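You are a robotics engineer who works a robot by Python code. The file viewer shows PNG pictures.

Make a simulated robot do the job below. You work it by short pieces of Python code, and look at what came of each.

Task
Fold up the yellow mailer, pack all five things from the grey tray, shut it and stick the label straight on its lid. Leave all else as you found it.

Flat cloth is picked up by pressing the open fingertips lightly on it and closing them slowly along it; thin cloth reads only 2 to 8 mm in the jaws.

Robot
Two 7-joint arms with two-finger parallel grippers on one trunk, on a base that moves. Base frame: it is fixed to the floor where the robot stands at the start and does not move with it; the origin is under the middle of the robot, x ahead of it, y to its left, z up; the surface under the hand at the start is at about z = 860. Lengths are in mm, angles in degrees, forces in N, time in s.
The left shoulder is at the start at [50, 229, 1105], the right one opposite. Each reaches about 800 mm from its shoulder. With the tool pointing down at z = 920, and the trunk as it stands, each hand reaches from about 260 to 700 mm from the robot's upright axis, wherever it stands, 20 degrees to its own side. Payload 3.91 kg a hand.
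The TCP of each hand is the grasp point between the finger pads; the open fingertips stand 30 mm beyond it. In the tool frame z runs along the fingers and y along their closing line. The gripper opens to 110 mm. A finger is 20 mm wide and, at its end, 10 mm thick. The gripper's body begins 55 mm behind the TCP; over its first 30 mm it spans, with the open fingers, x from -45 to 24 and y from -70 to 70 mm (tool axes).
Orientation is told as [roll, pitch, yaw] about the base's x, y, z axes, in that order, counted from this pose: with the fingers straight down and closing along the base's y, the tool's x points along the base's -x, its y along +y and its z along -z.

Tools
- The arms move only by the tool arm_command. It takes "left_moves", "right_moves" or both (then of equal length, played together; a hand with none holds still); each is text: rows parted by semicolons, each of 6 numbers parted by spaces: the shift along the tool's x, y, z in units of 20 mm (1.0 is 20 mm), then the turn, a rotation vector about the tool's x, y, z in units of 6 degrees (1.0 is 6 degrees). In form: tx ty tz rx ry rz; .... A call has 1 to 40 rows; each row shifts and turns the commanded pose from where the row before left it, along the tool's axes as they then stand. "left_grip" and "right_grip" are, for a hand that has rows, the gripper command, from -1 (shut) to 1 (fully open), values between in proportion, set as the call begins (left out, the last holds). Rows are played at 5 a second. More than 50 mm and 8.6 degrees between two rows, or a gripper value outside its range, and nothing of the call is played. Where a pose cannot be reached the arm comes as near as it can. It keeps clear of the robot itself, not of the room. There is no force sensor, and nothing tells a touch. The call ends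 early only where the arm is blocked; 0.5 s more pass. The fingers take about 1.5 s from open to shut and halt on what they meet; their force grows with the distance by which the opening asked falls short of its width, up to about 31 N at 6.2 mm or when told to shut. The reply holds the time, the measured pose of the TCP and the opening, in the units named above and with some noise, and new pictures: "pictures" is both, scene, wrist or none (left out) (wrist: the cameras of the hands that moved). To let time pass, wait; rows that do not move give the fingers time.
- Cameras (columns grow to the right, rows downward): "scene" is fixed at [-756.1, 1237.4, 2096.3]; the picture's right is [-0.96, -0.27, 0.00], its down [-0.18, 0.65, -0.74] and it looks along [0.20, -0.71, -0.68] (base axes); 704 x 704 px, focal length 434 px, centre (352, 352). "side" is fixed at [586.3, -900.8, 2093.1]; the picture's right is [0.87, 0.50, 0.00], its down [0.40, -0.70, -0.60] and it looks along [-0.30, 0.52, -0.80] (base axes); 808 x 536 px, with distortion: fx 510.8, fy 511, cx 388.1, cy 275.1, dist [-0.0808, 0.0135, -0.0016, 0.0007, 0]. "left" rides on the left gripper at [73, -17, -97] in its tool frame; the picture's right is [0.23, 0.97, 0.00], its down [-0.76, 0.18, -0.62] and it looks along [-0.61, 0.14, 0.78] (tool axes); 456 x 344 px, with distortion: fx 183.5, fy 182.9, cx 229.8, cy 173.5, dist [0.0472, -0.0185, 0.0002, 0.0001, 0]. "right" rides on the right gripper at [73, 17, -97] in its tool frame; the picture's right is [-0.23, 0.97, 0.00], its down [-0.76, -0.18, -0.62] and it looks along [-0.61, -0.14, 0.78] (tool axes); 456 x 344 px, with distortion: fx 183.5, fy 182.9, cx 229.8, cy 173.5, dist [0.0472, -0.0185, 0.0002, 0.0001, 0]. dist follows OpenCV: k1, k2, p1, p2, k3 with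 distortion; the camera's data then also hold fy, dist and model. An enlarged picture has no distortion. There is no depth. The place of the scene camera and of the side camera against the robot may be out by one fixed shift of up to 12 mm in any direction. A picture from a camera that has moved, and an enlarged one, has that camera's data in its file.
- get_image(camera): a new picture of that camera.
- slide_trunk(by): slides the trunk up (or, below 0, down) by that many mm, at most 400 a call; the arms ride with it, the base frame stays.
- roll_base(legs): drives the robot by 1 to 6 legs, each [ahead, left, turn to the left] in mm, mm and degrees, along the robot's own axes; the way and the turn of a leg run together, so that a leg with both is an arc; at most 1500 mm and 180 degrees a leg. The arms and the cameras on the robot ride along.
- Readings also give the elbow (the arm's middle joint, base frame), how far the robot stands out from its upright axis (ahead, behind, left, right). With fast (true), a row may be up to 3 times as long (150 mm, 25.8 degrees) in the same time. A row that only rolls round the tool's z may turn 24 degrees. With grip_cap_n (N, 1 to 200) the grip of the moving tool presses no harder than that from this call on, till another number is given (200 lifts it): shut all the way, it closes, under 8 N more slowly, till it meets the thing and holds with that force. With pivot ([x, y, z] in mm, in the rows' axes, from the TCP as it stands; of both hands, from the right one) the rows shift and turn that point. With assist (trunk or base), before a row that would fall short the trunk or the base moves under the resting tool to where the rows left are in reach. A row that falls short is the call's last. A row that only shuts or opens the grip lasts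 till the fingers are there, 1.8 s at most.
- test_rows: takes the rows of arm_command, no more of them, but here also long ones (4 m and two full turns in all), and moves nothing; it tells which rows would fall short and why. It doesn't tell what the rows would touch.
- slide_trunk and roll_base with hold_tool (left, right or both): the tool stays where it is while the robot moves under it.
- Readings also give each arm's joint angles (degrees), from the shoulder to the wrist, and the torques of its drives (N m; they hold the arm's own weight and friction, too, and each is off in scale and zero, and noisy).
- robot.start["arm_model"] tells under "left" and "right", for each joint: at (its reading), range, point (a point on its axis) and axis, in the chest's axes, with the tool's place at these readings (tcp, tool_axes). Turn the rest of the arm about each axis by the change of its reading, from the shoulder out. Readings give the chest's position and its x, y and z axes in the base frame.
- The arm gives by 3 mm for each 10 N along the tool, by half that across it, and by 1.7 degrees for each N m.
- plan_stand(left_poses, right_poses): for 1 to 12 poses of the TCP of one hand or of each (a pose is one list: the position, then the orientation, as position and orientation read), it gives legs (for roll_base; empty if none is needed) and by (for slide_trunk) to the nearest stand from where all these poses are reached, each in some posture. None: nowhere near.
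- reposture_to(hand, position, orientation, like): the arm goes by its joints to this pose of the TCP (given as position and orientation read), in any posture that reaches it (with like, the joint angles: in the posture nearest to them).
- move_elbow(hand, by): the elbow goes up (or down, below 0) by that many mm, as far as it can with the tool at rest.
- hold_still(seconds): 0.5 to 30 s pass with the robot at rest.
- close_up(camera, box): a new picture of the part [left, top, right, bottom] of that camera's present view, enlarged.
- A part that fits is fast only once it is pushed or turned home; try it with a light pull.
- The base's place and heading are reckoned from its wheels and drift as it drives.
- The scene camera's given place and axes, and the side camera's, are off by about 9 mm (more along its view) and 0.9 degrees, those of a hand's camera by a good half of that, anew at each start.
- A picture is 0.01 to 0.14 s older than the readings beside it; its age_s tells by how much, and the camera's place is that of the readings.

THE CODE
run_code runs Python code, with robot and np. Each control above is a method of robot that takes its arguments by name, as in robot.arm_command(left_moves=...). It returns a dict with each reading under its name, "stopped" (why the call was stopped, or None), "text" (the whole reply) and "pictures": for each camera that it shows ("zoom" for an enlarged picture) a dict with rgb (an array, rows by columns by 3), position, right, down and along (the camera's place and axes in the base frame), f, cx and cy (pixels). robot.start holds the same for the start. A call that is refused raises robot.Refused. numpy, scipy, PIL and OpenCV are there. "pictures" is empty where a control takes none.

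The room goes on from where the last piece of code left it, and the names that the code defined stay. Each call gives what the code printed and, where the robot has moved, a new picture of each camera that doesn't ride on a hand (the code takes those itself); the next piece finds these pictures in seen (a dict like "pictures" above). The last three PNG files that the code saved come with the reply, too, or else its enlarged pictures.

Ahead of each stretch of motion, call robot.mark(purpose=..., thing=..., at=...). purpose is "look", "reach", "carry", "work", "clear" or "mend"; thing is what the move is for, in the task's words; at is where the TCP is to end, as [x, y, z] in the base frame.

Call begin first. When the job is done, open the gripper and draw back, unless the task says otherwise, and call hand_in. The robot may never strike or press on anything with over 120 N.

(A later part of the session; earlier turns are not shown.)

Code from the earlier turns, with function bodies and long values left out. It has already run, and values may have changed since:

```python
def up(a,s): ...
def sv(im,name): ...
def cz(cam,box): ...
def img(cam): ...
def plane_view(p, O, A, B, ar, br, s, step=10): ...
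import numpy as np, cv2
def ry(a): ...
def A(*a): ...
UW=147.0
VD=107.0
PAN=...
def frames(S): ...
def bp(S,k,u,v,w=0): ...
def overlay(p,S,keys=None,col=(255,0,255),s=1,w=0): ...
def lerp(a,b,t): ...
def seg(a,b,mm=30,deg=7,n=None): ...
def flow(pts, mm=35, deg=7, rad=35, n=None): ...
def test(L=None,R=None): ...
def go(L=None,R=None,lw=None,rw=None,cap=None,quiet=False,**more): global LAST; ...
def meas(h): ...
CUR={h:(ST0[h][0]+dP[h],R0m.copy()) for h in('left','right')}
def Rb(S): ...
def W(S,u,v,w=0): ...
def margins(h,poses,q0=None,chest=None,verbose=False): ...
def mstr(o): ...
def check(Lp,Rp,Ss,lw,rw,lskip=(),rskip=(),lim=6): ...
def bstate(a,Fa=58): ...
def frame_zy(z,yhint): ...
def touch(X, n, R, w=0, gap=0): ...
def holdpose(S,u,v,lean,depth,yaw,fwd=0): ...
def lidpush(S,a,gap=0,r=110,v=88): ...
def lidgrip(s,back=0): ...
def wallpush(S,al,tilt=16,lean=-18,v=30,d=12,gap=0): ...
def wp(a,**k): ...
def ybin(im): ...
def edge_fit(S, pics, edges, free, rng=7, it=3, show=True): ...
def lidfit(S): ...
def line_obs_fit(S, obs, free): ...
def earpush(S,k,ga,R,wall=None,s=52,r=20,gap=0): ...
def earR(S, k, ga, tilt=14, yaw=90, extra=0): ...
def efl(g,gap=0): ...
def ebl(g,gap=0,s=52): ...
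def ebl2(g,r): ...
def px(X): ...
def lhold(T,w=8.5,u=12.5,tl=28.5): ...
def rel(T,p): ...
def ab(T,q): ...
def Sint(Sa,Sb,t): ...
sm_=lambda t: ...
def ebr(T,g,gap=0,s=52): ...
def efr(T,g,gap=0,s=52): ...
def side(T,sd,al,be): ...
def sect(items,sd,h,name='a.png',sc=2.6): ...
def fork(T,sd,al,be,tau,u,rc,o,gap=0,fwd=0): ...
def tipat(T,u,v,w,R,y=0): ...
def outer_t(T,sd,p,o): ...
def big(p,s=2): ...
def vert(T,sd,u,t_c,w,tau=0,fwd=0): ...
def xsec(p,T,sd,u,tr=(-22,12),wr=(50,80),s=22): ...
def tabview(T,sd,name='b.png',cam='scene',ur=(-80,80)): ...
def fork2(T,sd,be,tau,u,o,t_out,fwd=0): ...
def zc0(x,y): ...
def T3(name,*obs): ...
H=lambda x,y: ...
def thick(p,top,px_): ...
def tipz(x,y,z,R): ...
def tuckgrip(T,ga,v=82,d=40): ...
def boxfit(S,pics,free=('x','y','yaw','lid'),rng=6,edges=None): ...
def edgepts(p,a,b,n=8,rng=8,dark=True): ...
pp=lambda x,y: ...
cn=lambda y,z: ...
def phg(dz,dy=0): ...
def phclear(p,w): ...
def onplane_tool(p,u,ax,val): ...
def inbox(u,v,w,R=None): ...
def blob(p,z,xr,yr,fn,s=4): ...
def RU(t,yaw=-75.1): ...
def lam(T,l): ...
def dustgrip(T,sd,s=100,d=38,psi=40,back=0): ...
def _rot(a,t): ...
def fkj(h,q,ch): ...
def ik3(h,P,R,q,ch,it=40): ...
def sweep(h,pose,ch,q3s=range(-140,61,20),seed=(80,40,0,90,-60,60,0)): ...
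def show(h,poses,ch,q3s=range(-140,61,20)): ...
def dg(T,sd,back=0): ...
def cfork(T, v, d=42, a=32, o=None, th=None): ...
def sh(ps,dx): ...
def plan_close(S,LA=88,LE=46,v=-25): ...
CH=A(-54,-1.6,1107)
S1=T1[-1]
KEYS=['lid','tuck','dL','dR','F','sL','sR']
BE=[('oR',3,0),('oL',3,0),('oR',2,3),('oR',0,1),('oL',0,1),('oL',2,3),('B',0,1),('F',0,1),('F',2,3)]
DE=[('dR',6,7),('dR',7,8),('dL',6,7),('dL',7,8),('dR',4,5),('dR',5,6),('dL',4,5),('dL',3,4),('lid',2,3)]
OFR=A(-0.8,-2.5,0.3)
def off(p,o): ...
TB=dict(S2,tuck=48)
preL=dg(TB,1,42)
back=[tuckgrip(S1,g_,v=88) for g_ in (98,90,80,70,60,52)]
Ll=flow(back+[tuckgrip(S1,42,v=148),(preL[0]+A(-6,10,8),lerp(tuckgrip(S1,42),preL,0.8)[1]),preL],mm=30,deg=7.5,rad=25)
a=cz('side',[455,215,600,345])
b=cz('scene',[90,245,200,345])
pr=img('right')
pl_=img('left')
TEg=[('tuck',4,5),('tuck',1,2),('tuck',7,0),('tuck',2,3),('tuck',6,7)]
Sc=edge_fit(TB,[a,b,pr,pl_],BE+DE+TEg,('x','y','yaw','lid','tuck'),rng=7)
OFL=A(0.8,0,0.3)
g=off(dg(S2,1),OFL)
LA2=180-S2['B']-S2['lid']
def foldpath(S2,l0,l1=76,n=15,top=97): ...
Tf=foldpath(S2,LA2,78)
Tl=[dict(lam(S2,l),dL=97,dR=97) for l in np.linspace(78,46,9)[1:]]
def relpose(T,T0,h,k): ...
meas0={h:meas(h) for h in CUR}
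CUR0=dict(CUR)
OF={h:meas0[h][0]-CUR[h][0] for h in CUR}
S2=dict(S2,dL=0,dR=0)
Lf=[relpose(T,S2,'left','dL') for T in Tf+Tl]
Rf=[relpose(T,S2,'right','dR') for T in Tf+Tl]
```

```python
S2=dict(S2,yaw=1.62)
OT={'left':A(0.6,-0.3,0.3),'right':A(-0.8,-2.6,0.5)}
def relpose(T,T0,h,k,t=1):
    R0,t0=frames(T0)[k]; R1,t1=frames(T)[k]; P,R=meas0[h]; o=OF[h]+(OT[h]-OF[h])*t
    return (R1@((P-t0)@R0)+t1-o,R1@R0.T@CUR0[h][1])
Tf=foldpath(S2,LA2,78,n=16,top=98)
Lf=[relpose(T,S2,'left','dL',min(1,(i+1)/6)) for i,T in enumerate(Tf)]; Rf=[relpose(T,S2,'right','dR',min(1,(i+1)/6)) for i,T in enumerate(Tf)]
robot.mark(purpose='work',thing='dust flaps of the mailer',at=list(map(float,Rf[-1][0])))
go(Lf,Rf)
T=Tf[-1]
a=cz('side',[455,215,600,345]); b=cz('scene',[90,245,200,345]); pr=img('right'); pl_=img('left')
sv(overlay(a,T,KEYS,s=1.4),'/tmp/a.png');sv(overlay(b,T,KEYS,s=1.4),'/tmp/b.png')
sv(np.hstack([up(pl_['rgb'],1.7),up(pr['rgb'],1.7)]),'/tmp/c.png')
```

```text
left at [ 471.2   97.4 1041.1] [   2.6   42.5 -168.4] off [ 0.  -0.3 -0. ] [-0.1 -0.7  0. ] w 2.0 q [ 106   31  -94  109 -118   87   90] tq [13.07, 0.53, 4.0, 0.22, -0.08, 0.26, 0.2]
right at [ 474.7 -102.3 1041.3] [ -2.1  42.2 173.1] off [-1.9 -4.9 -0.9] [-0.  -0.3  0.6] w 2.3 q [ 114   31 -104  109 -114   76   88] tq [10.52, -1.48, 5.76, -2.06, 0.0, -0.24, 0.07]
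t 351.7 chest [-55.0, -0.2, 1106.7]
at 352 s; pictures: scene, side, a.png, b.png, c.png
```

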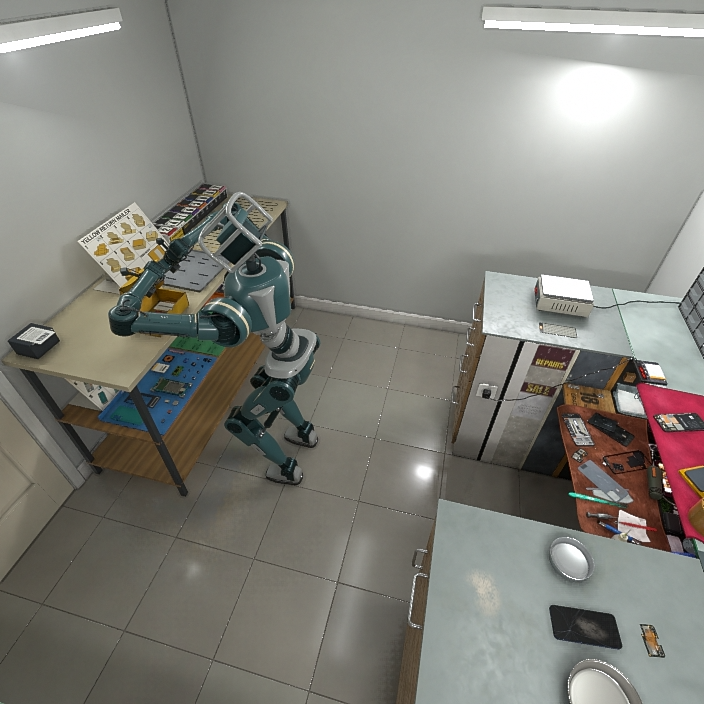

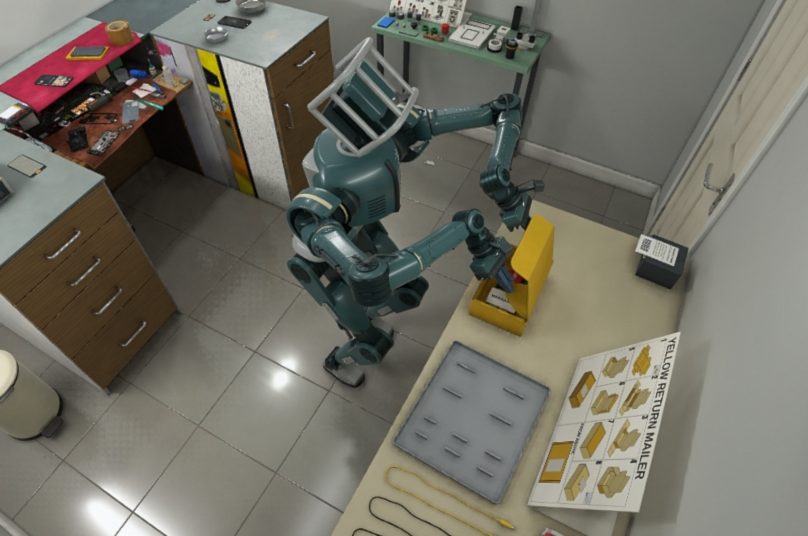

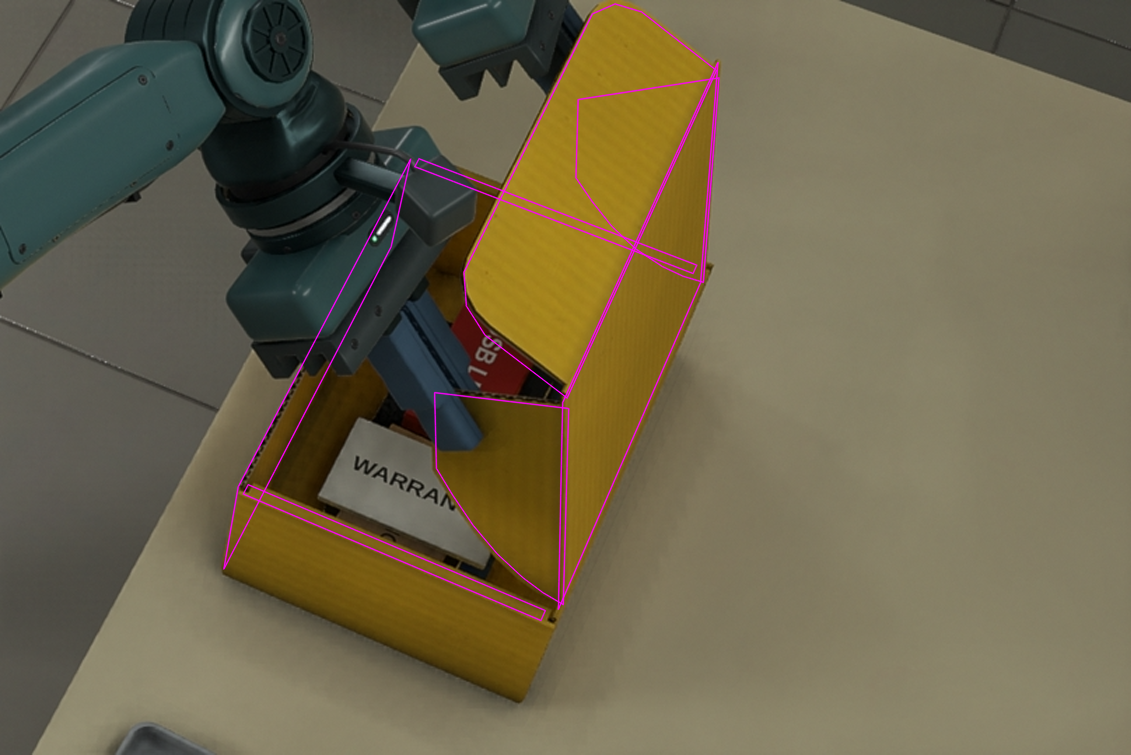

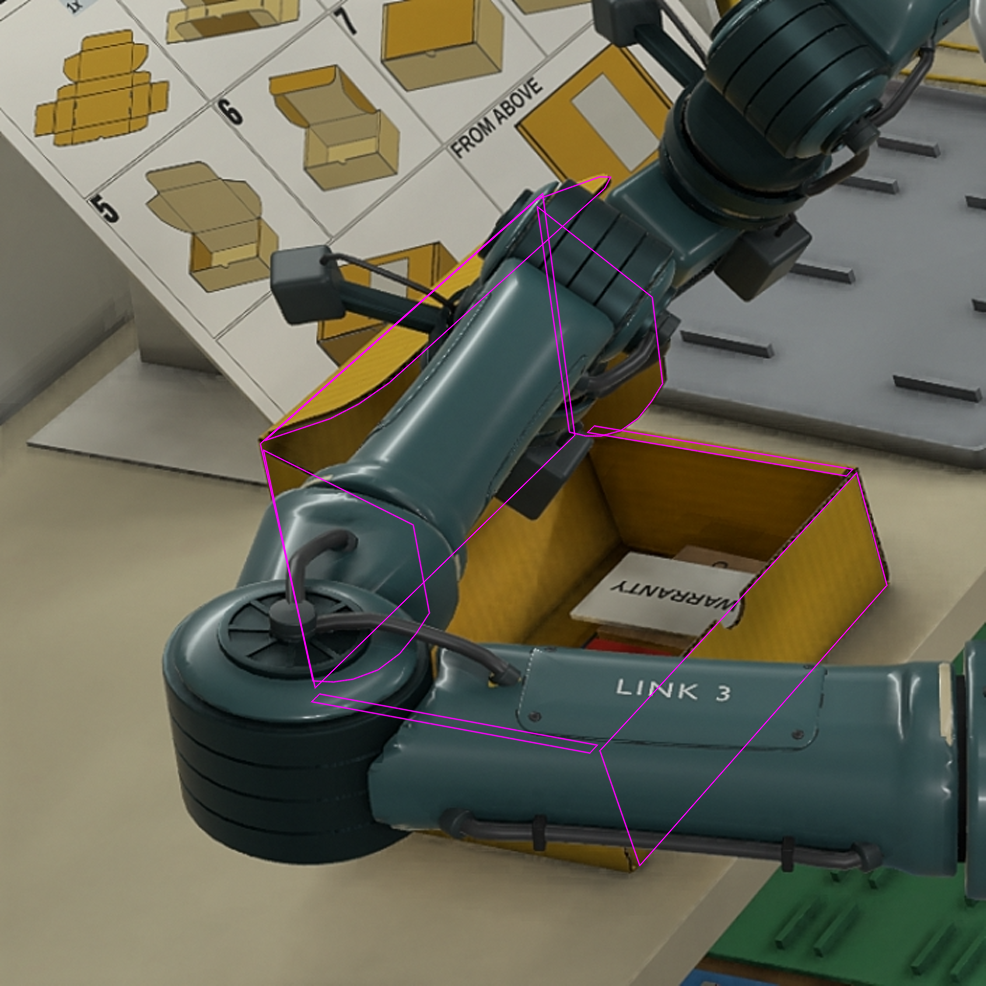

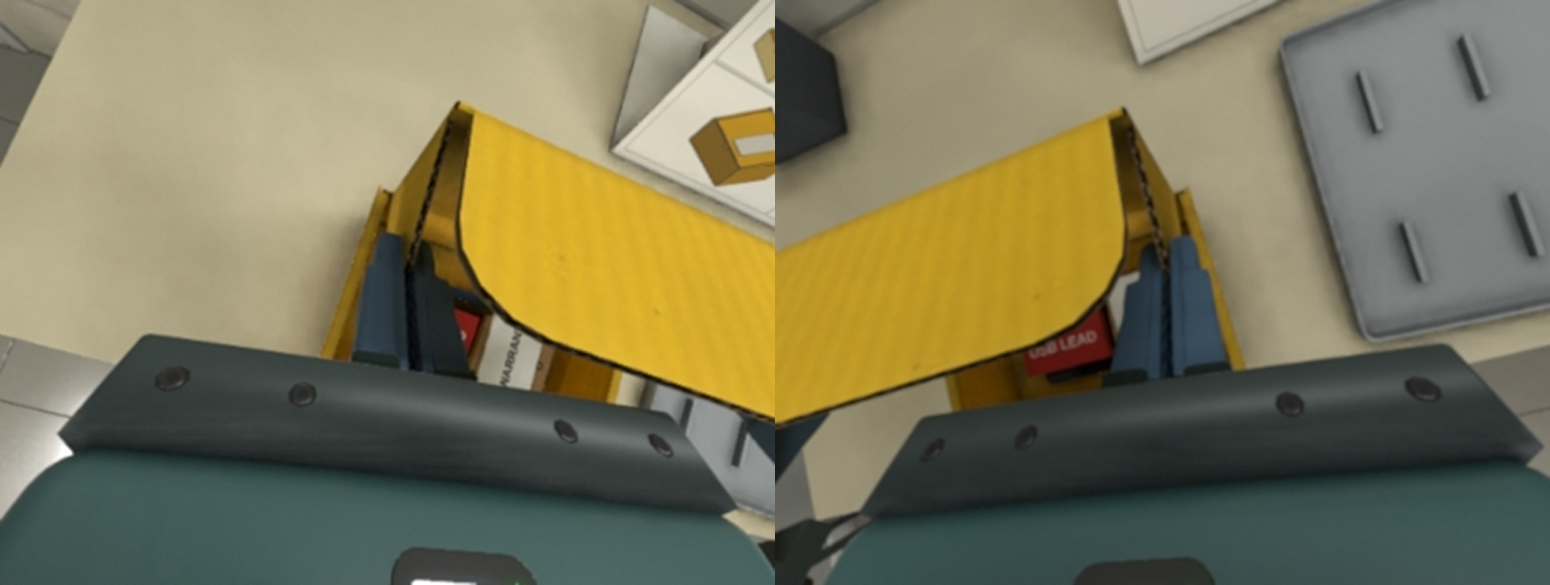

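```python
Tl=[dict(lam(S2,l),dL=98,dR=98) for l in np.linspace(78,45,10)[1:]]
OT={'left':A(0.2,-0.3,0.3),'right':A(-1.4,-3.4,0)}
Ll_=[relpose(T,S2,'left','dL') for T in Tl]; Rl_=[relpose(T,S2,'right','dR') for T in Tl]
test(Ll_,Rl_)
print(mstr(margins('left',Ll_,chest=CH))); print(mstr(margins('right',Rl_,chest=CH)))
robot.mark(purpose='work',thing='lid of the mailer',at=list(map(float,Rl_[-1][0])))
go(Ll_,Rl_)
T=Tl[-1]
a=cz('side',[455,215,600,345]); b=cz('scene',[90,245,200,345]); pr=img('right'); pl_=img('left')
sv(overlay(a,T,KEYS,s=1.4),'/tmp/a.png');sv(up(a['rgb'],1.4),'/tmp/b.png')
sv(np.hstack([up(pl_['rgb'],1.7),up(pr['rgb'],1.7)]),'/tmp/c.png')
```

```text
every row is in reach
0/j6:28 0/j6:27 0/j4:24 0/j4:21 0/j4:19 0/j5:13 0/j5:7 0/j5:1 0/j5:1 | [ 105.   24. -122.  129. -163.   98.  128.]
0/j4:31 0/j4:28 0/j4:24 0/j4:21 0/j4:19 0/j5:15 0/j5:9 0/j5:2 0/j5:1 | [ 110.   23. -127.  129. -163.   92.  132.]
left at [425.5  96.1 979. ] [  22.1   74.  -150.9] off [ 0.5 -0.3  0.6] [ 0.  -0.4  0.3] w 2.0 q [ 104   24 -120  129 -164   99  127] tq [13.02, -0.24, 4.02, 1.72, -0.54, -0.12, -0.08]
right at [ 429.2 -102.3  978.7] [-20.8  74.  156. ] off [-1.  -4.3 -0.3] [ 0.1 -0.3  0. ] w 2.3 q [ 111   24 -128  130 -163   92  132] tq [9.84, -1.36, 4.34, 0.35, -0.39, -0.14, 0.0]
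t 354.0 chest [-54.4, -0.7, 1104.1]
at 354 s; pictures: scene, side, a.png, b.png, c.png
```

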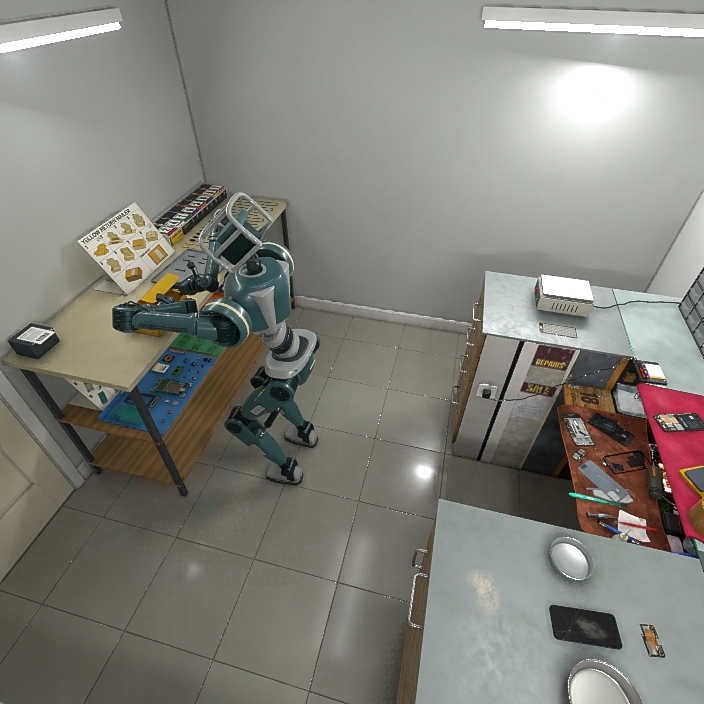

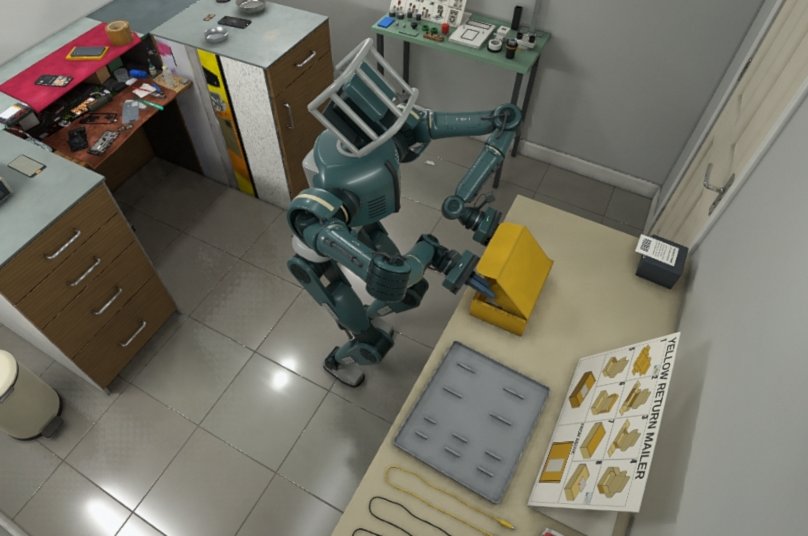

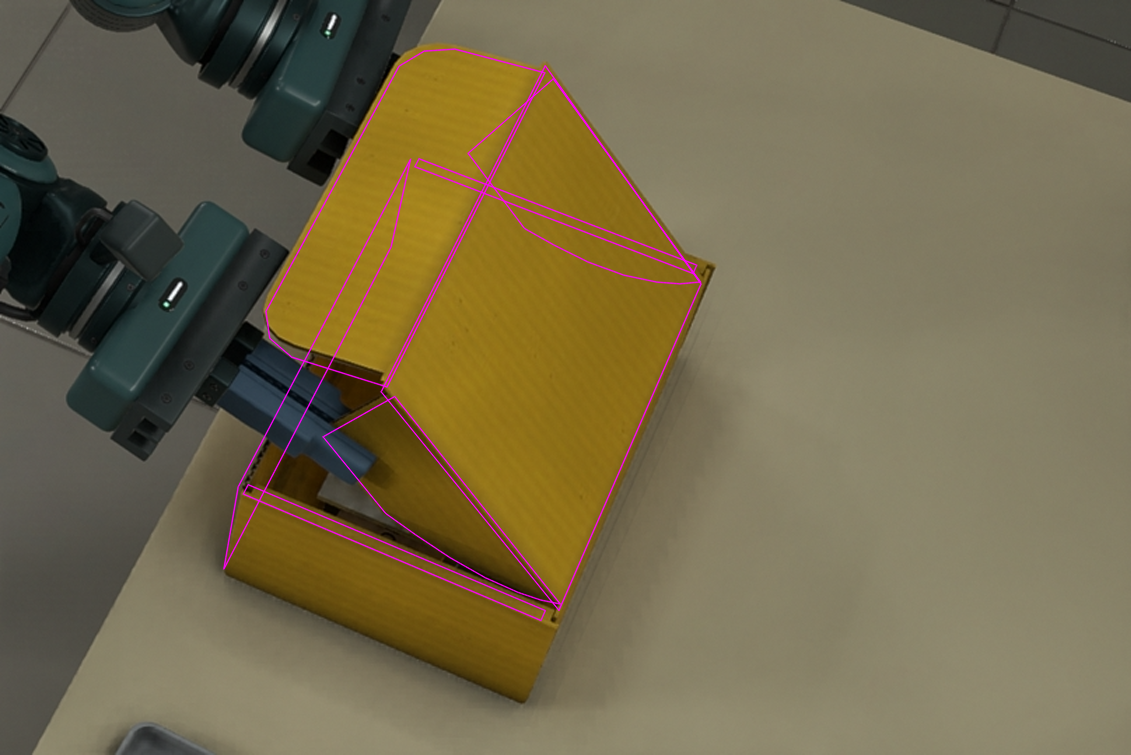

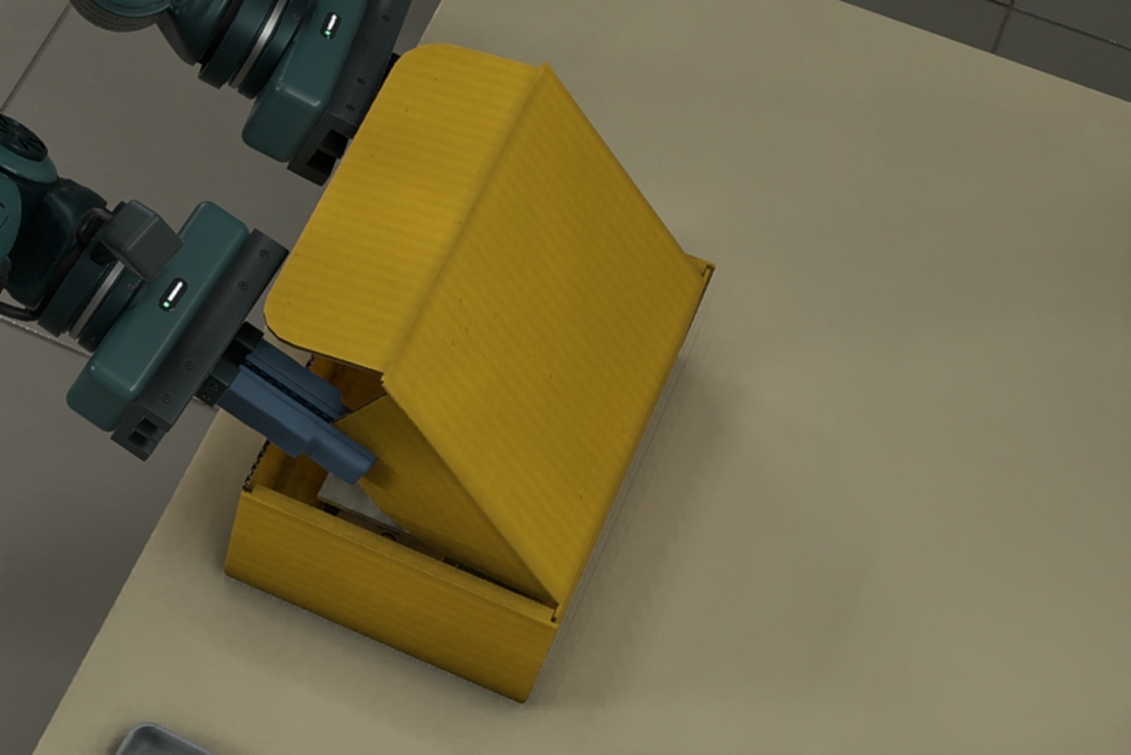

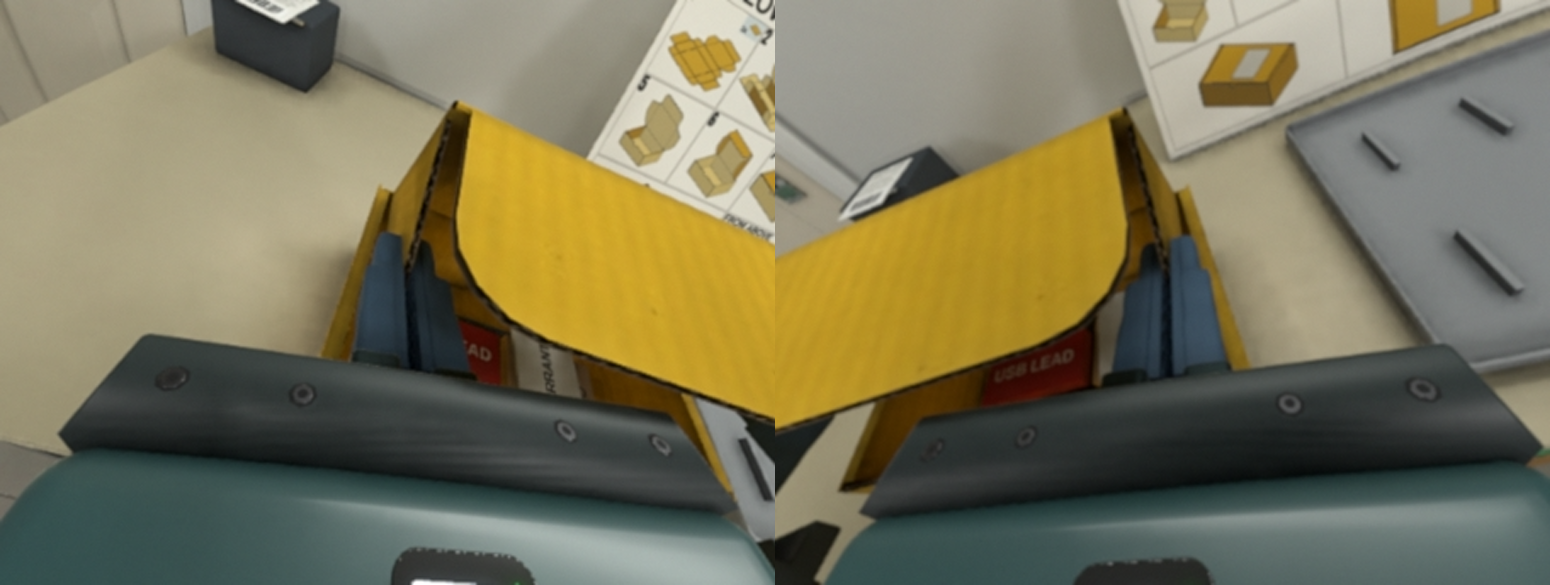

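```python
z=cz('side',[478,285,535,335])
Tm=dict(T,dR=96,dL=96)
Rk,tk=frames(Tm)['dR']
# view in the plane of the right flap's outer face: s to the right, d downward
im=plane_view(z,bp(Tm,'dR',UW,-VD,-3),Rk[:,0],-Rk[:,1],(-15,150),(-15,80),6,step=10)
pl=np.array(PAN['dR'][3]); q=np.stack([(pl[:,0]-UW+15)*6,(-pl[:,1]-VD+15)*6],1).astype(np.int32)
cv2.polylines(im,[q],True,(255,0,255),1)
sv(im,'/tmp/a.png'); sv(up(z['rgb'],1.5),'/tmp/b.png')
for s_,d_ in ((10,20),(20,33),(34,45),(50,55),(65,63)): print(s_,d_,((bp(Tm,'dR',UW+s_,-VD-d_,-3)-W(Tm,0,0))@Rb(Tm)).round(1))
```

```text
10 20 [  58.6 -106.4   62.3]
20 33 [  42.4 -105.    60.2]
34 45 [  24.  -103.8   61.7]
50 55 [   5.7 -102.7   66. ]
65 63 [ -10.6 -101.9   70.9]
at 354 s; pictures: a.png, b.png
```

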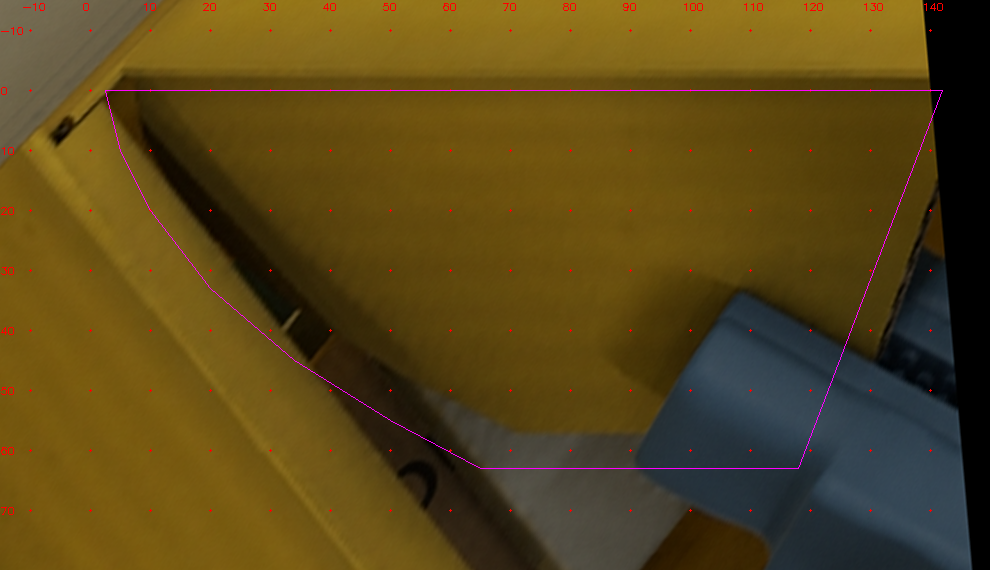

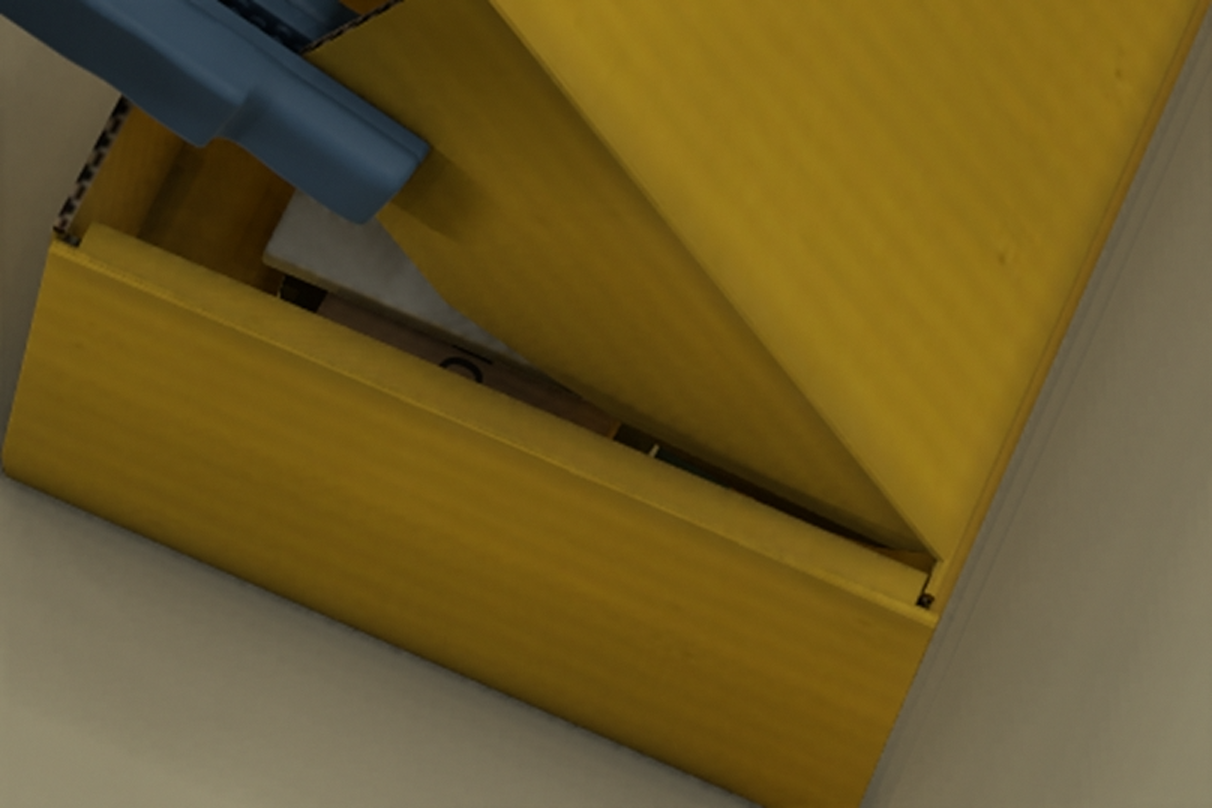

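```python
def transit(TE,v=-25,g0=55):
    cur=relpose(TE,S2,'right','dR')
    f0=off(cfork(dict(TE,tuck=g0),v,d=43,o=47,th=20)[0],OT['right']); hov=(f0[0]+A(0,0,14),f0[1])
    o1=(cur[0]-cur[1][:,2]*30,cur[1]); out=(cur[0]-cur[1][:,2]*40+A(0,-28,8),lerp(o1,hov,0.15)[1])
    mid=(A(hov[0][0]-38,-160,hov[0][2]-5),lerp(o1,hov,0.62)[1])
    return flow([cur,o1,out,mid,(hov[0]+A(0,-55,8),hov[1]),hov],mm=30,deg=8,rad=22),f0
for le in (42,39,36):
    Tx=[dict(lam(S2,l),dL=97,dR=97) for l in np.linspace(45,le,4)[1:]]
    Lx=[relpose(T_,S2,'left','dL') for T_ in Tx]; Rx=[relpose(T_,S2,'right','dR') for T_ in Tx]
    tr,f0=transit(Tx[-1]); print(le,len(tr))
    Lo=[(Lx[-1][0]-Lx[-1][1][:,2]*30,Lx[-1][1]),(Lx[-1][0]-Lx[-1][1][:,2]*40+A(0,50,10),Lx[-1][1])]
    test(Lx+[Lx[-1]]*len(tr)+Lo,Rx+tr+[f0,f0])
    check([Lx[-1]],[Rx[-1]]+tr,dict(Tx[-1],dR=92),3,20,lskip=('dL','tuck'),lim=4)
```

```text
42 16
every row is in reach
0 [('r', [('f+', 'dR', -0.3)], [])]
39 17
right hand would fall short: row 5, 6, 7 (row 5: joint 3, 5 at its end (1 is at the shoulder); short by 4.0 mm and 1.0 degrees; another posture of the arm reaches the last pose; with assist the robot looks for a place from which the rows are in reach)
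0 [('r', [('f+', 'dR', -0.3)], [])]
1 [('r', [('f+', 'dR', 3.3)], [])]
36 17
right hand would fall short: row 5, 6, 7, 8, 9, 10, 11 (row 5: joint 3, 5 at its end (1 is at the shoulder); short by 16.0 mm and 7.0 degrees; another posture of the arm reaches the last pose; with assist the robot looks for a place from which the rows are in reach)
0 [('r', [('f+', 'dR', -0.3)], [])]
1 [('r', [('f+', 'dR', 3.4)], [])]
at 354 s; pictures: scene, side
```

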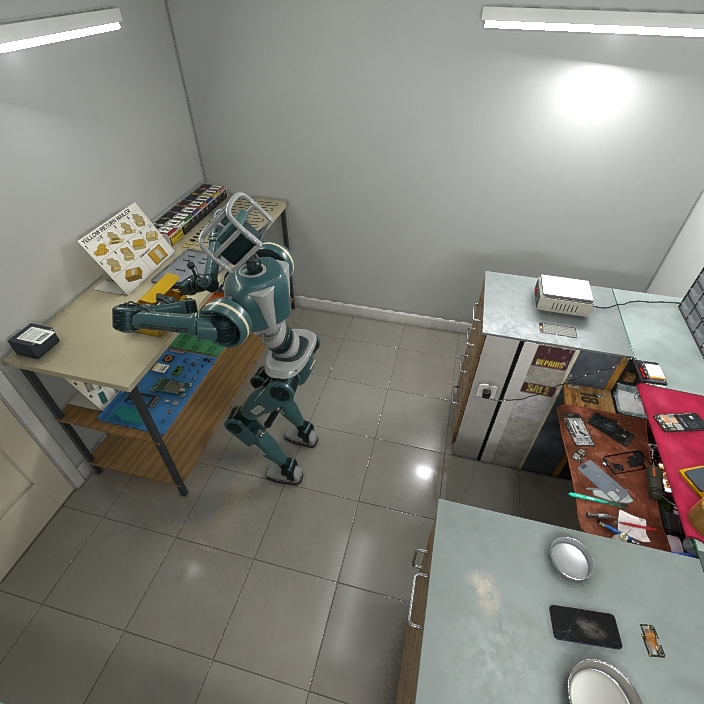

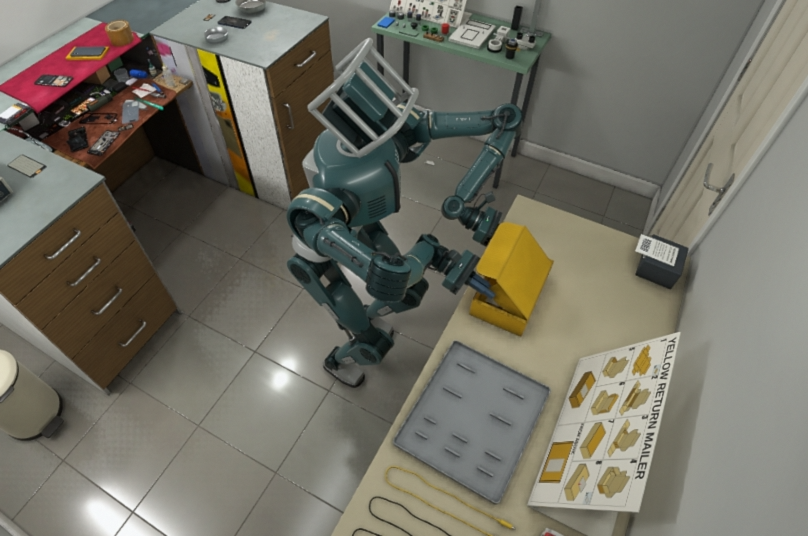

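```python
def transit(TE,v=-25,g0=55):
    cur=relpose(TE,S2,'right','dR')
    f0=off(cfork(dict(TE,tuck=g0),v,d=43,o=47,th=20)[0],OT['right']); hov=(f0[0]+A(0,0,14),f0[1])
    o1=(cur[0]-cur[1][:,2]*30,ry(2)@cur[1]); out=(cur[0]-cur[1][:,2]*38+A(0,-28,6),ry(6)@lerp(o1,hov,0.12)[1])
    mid=(A(hov[0][0]-36,-165,hov[0][2]-5),lerp(o1,hov,0.62)[1])
    return flow([cur,o1,out,mid,(hov[0]+A(0,-55,8),hov[1]),hov],mm=30,deg=8,rad=22),f0
Tx=[dict(lam(S2,l),dL=97,dR=97) for l in (42.5,40)]
Lx=[relpose(T_,S2,'left','dL') for T_ in Tx]; Rx=[relpose(T_,S2,'right','dR') for T_ in Tx]
tr,f0=transit(Tx[-1]); print([p[1][2,2].round(2) for p in [Rx[-1]]+tr[:5]])
test(Lx,Rx+tr+[f0]); check([Lx[-1]],tr,dict(Tx[-1],dR=90),3,22,lskip=('dL','tuck'),lim=5)
go(Lx,Rx,quiet=True)
go(R=[CUR['right']],rw=22)
TE=dict(Tx[-1],dR=89)
z=cz('side',[478,285,535,335]); sv(up(z['rgb'],1.5),'/tmp/b.png')
sv(np.hstack([up(img('left')['rgb'],1.7),up(img('right')['rgb'],1.7)]),'/tmp/c.png')
```

```text
[np.float64(-0.18), np.float64(-0.23), np.float64(-0.32), np.float64(-0.39), np.float64(-0.45), np.float64(-0.5)]
every row is in reach
0 [('r', [('f+', 'dR', 2.6)], [])]
left at [421.4  96.7 967.1] [  31.6   78.6 -142.3] off [ 0.1 -0.6  0.2] [-0.2 -0.5  0.3] w 2.0 q [ 111   15 -134  128 -164  100  142] tq [12.15, -0.86, 3.14, 1.22, -0.67, -0.09, -0.03]
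right at [ 425.1 -104.7  968.1] [-26.8  78.3 151.1] off [-1.4 -5.6  0.9] [0.1 0.3 0.3] w 22.1 q [ 119   12 -142  130 -163   92  149] tq [10.97, 0.88, 3.56, -1.05, -0.6, 0.74, 0.0]
t 356.0 chest [-54.5, -1.1, 1106.4]
at 356 s; pictures: scene, side, b.png, c.png
```

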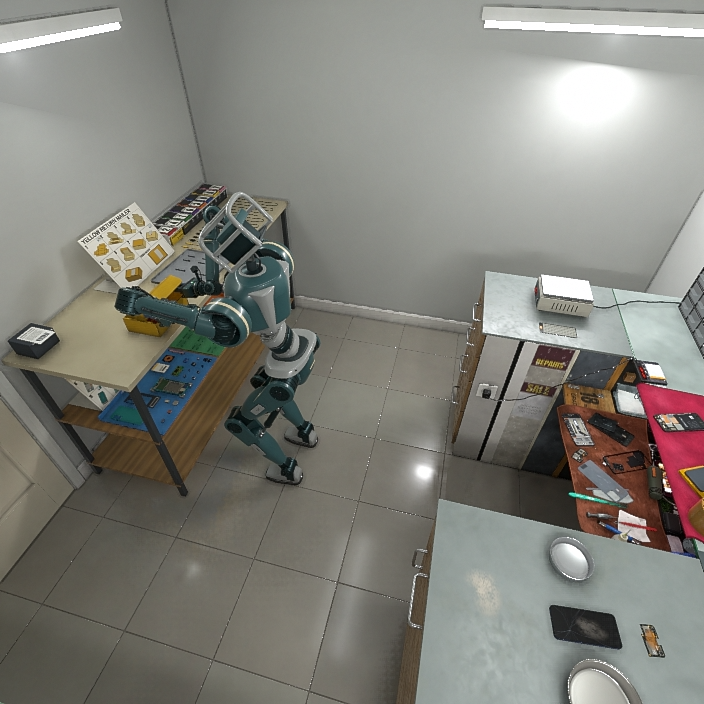

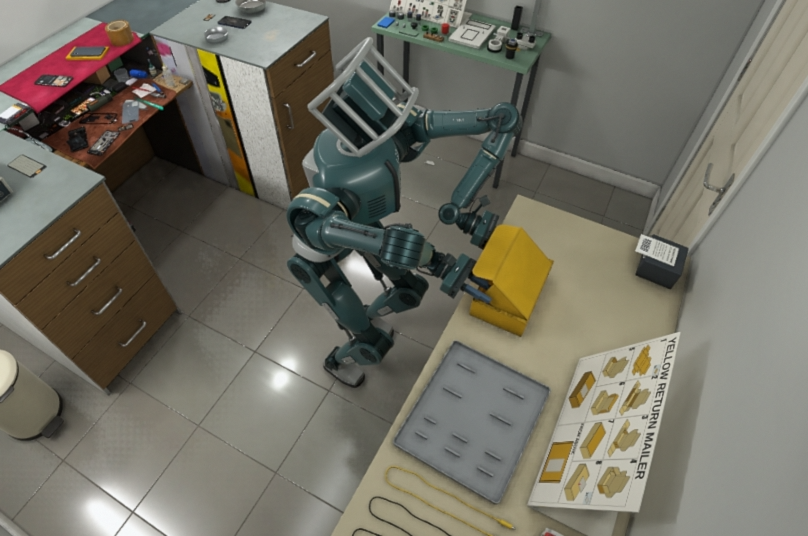

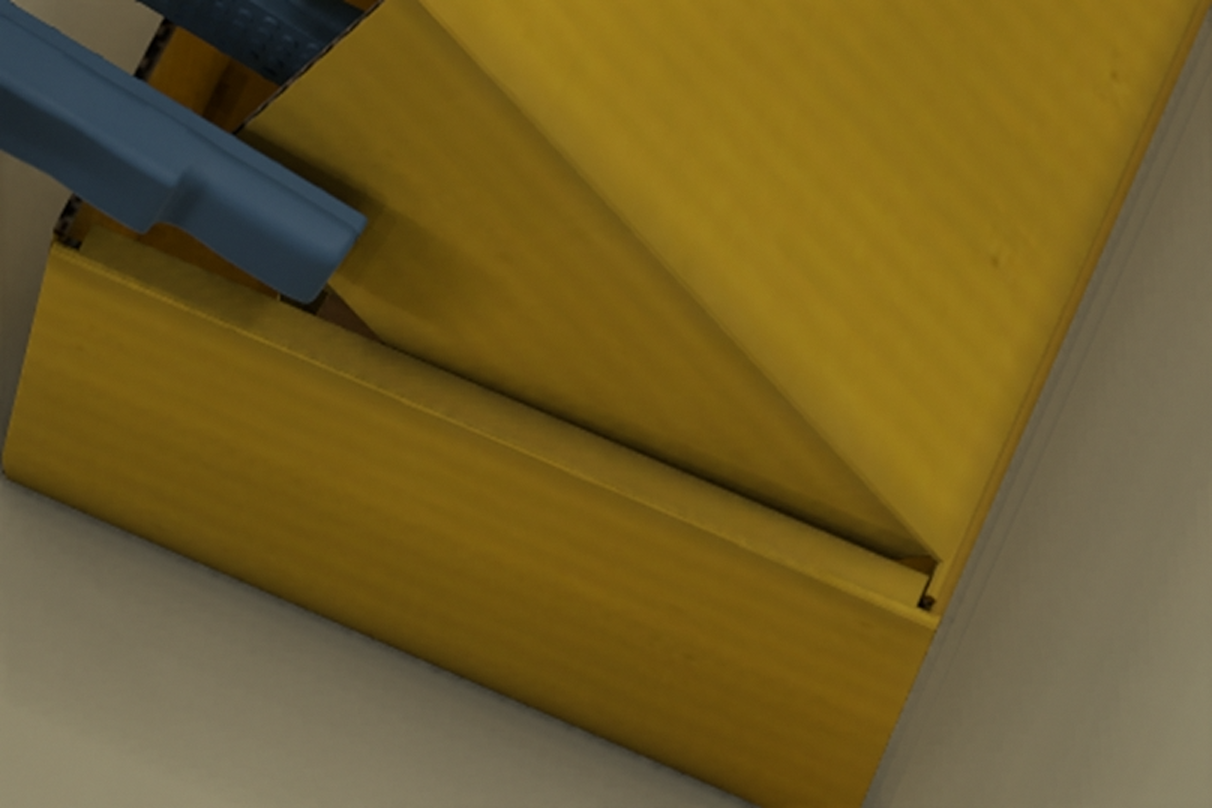

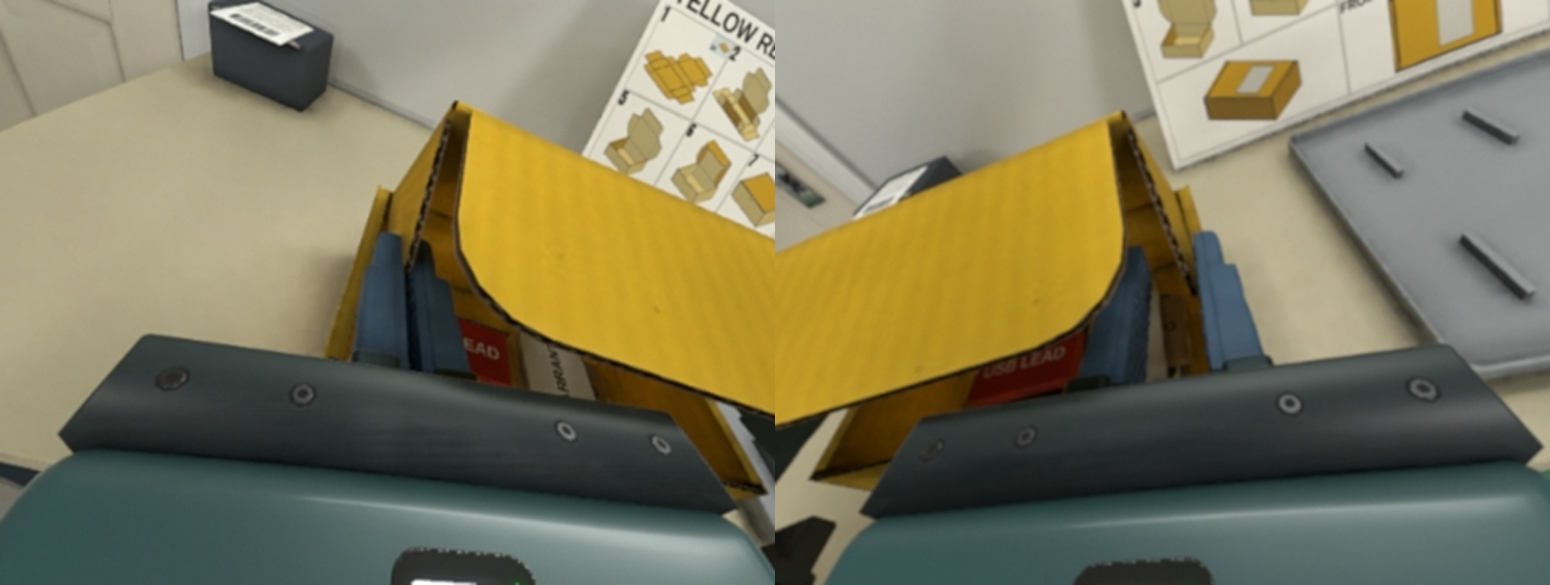

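```python
check([CUR['left']],tr,dict(TE,dR=89),3,47,lskip=('dL','tuck'),lim=6)
test(R=tr)
robot.mark(purpose='reach',thing='tuck flap of the mailer',at=list(map(float,f0[0])))
go(R=tr,rw=47)
a=cz('side',[455,215,600,345]); b=cz('scene',[90,245,200,345]); pr=img('right'); pl_=img('left')
sv(overlay(a,TE,KEYS,s=1.4),'/tmp/a.png');sv(overlay(b,TE,KEYS,s=1.4),'/tmp/b.png')
sv(np.hstack([overlay(pl_,TE,KEYS,s=1.7),overlay(pr,TE,KEYS,s=1.7)]),'/tmp/c.png')
```

```text
every row is in reach
left at [421.4  96.7 967. ] [  30.9   78.6 -143. ] off [ 0.1 -0.6  0.1] [-0.1 -0.5  0.3] w 2.0 q [ 111   15 -134  128 -164  100  142] tq [11.78, 0.44, 3.28, 1.36, -0.35, 0.12, 0.05]
right at [ 414.3  -26.4 1069.1] [ 20.   -0.1 -87.9] off [-0.9 -1.8  0.8] [-0.1 -0.   0.5] w 47.5 q [ 133   16 -116   98  -69   69  -18] tq [10.9, 1.13, 4.91, -4.49, -0.26, -0.07, -0.01]
t 359.9 chest [-54.9, -1.0, 1106.9]
at 360 s; pictures: scene, side, a.png, b.png, c.png
```

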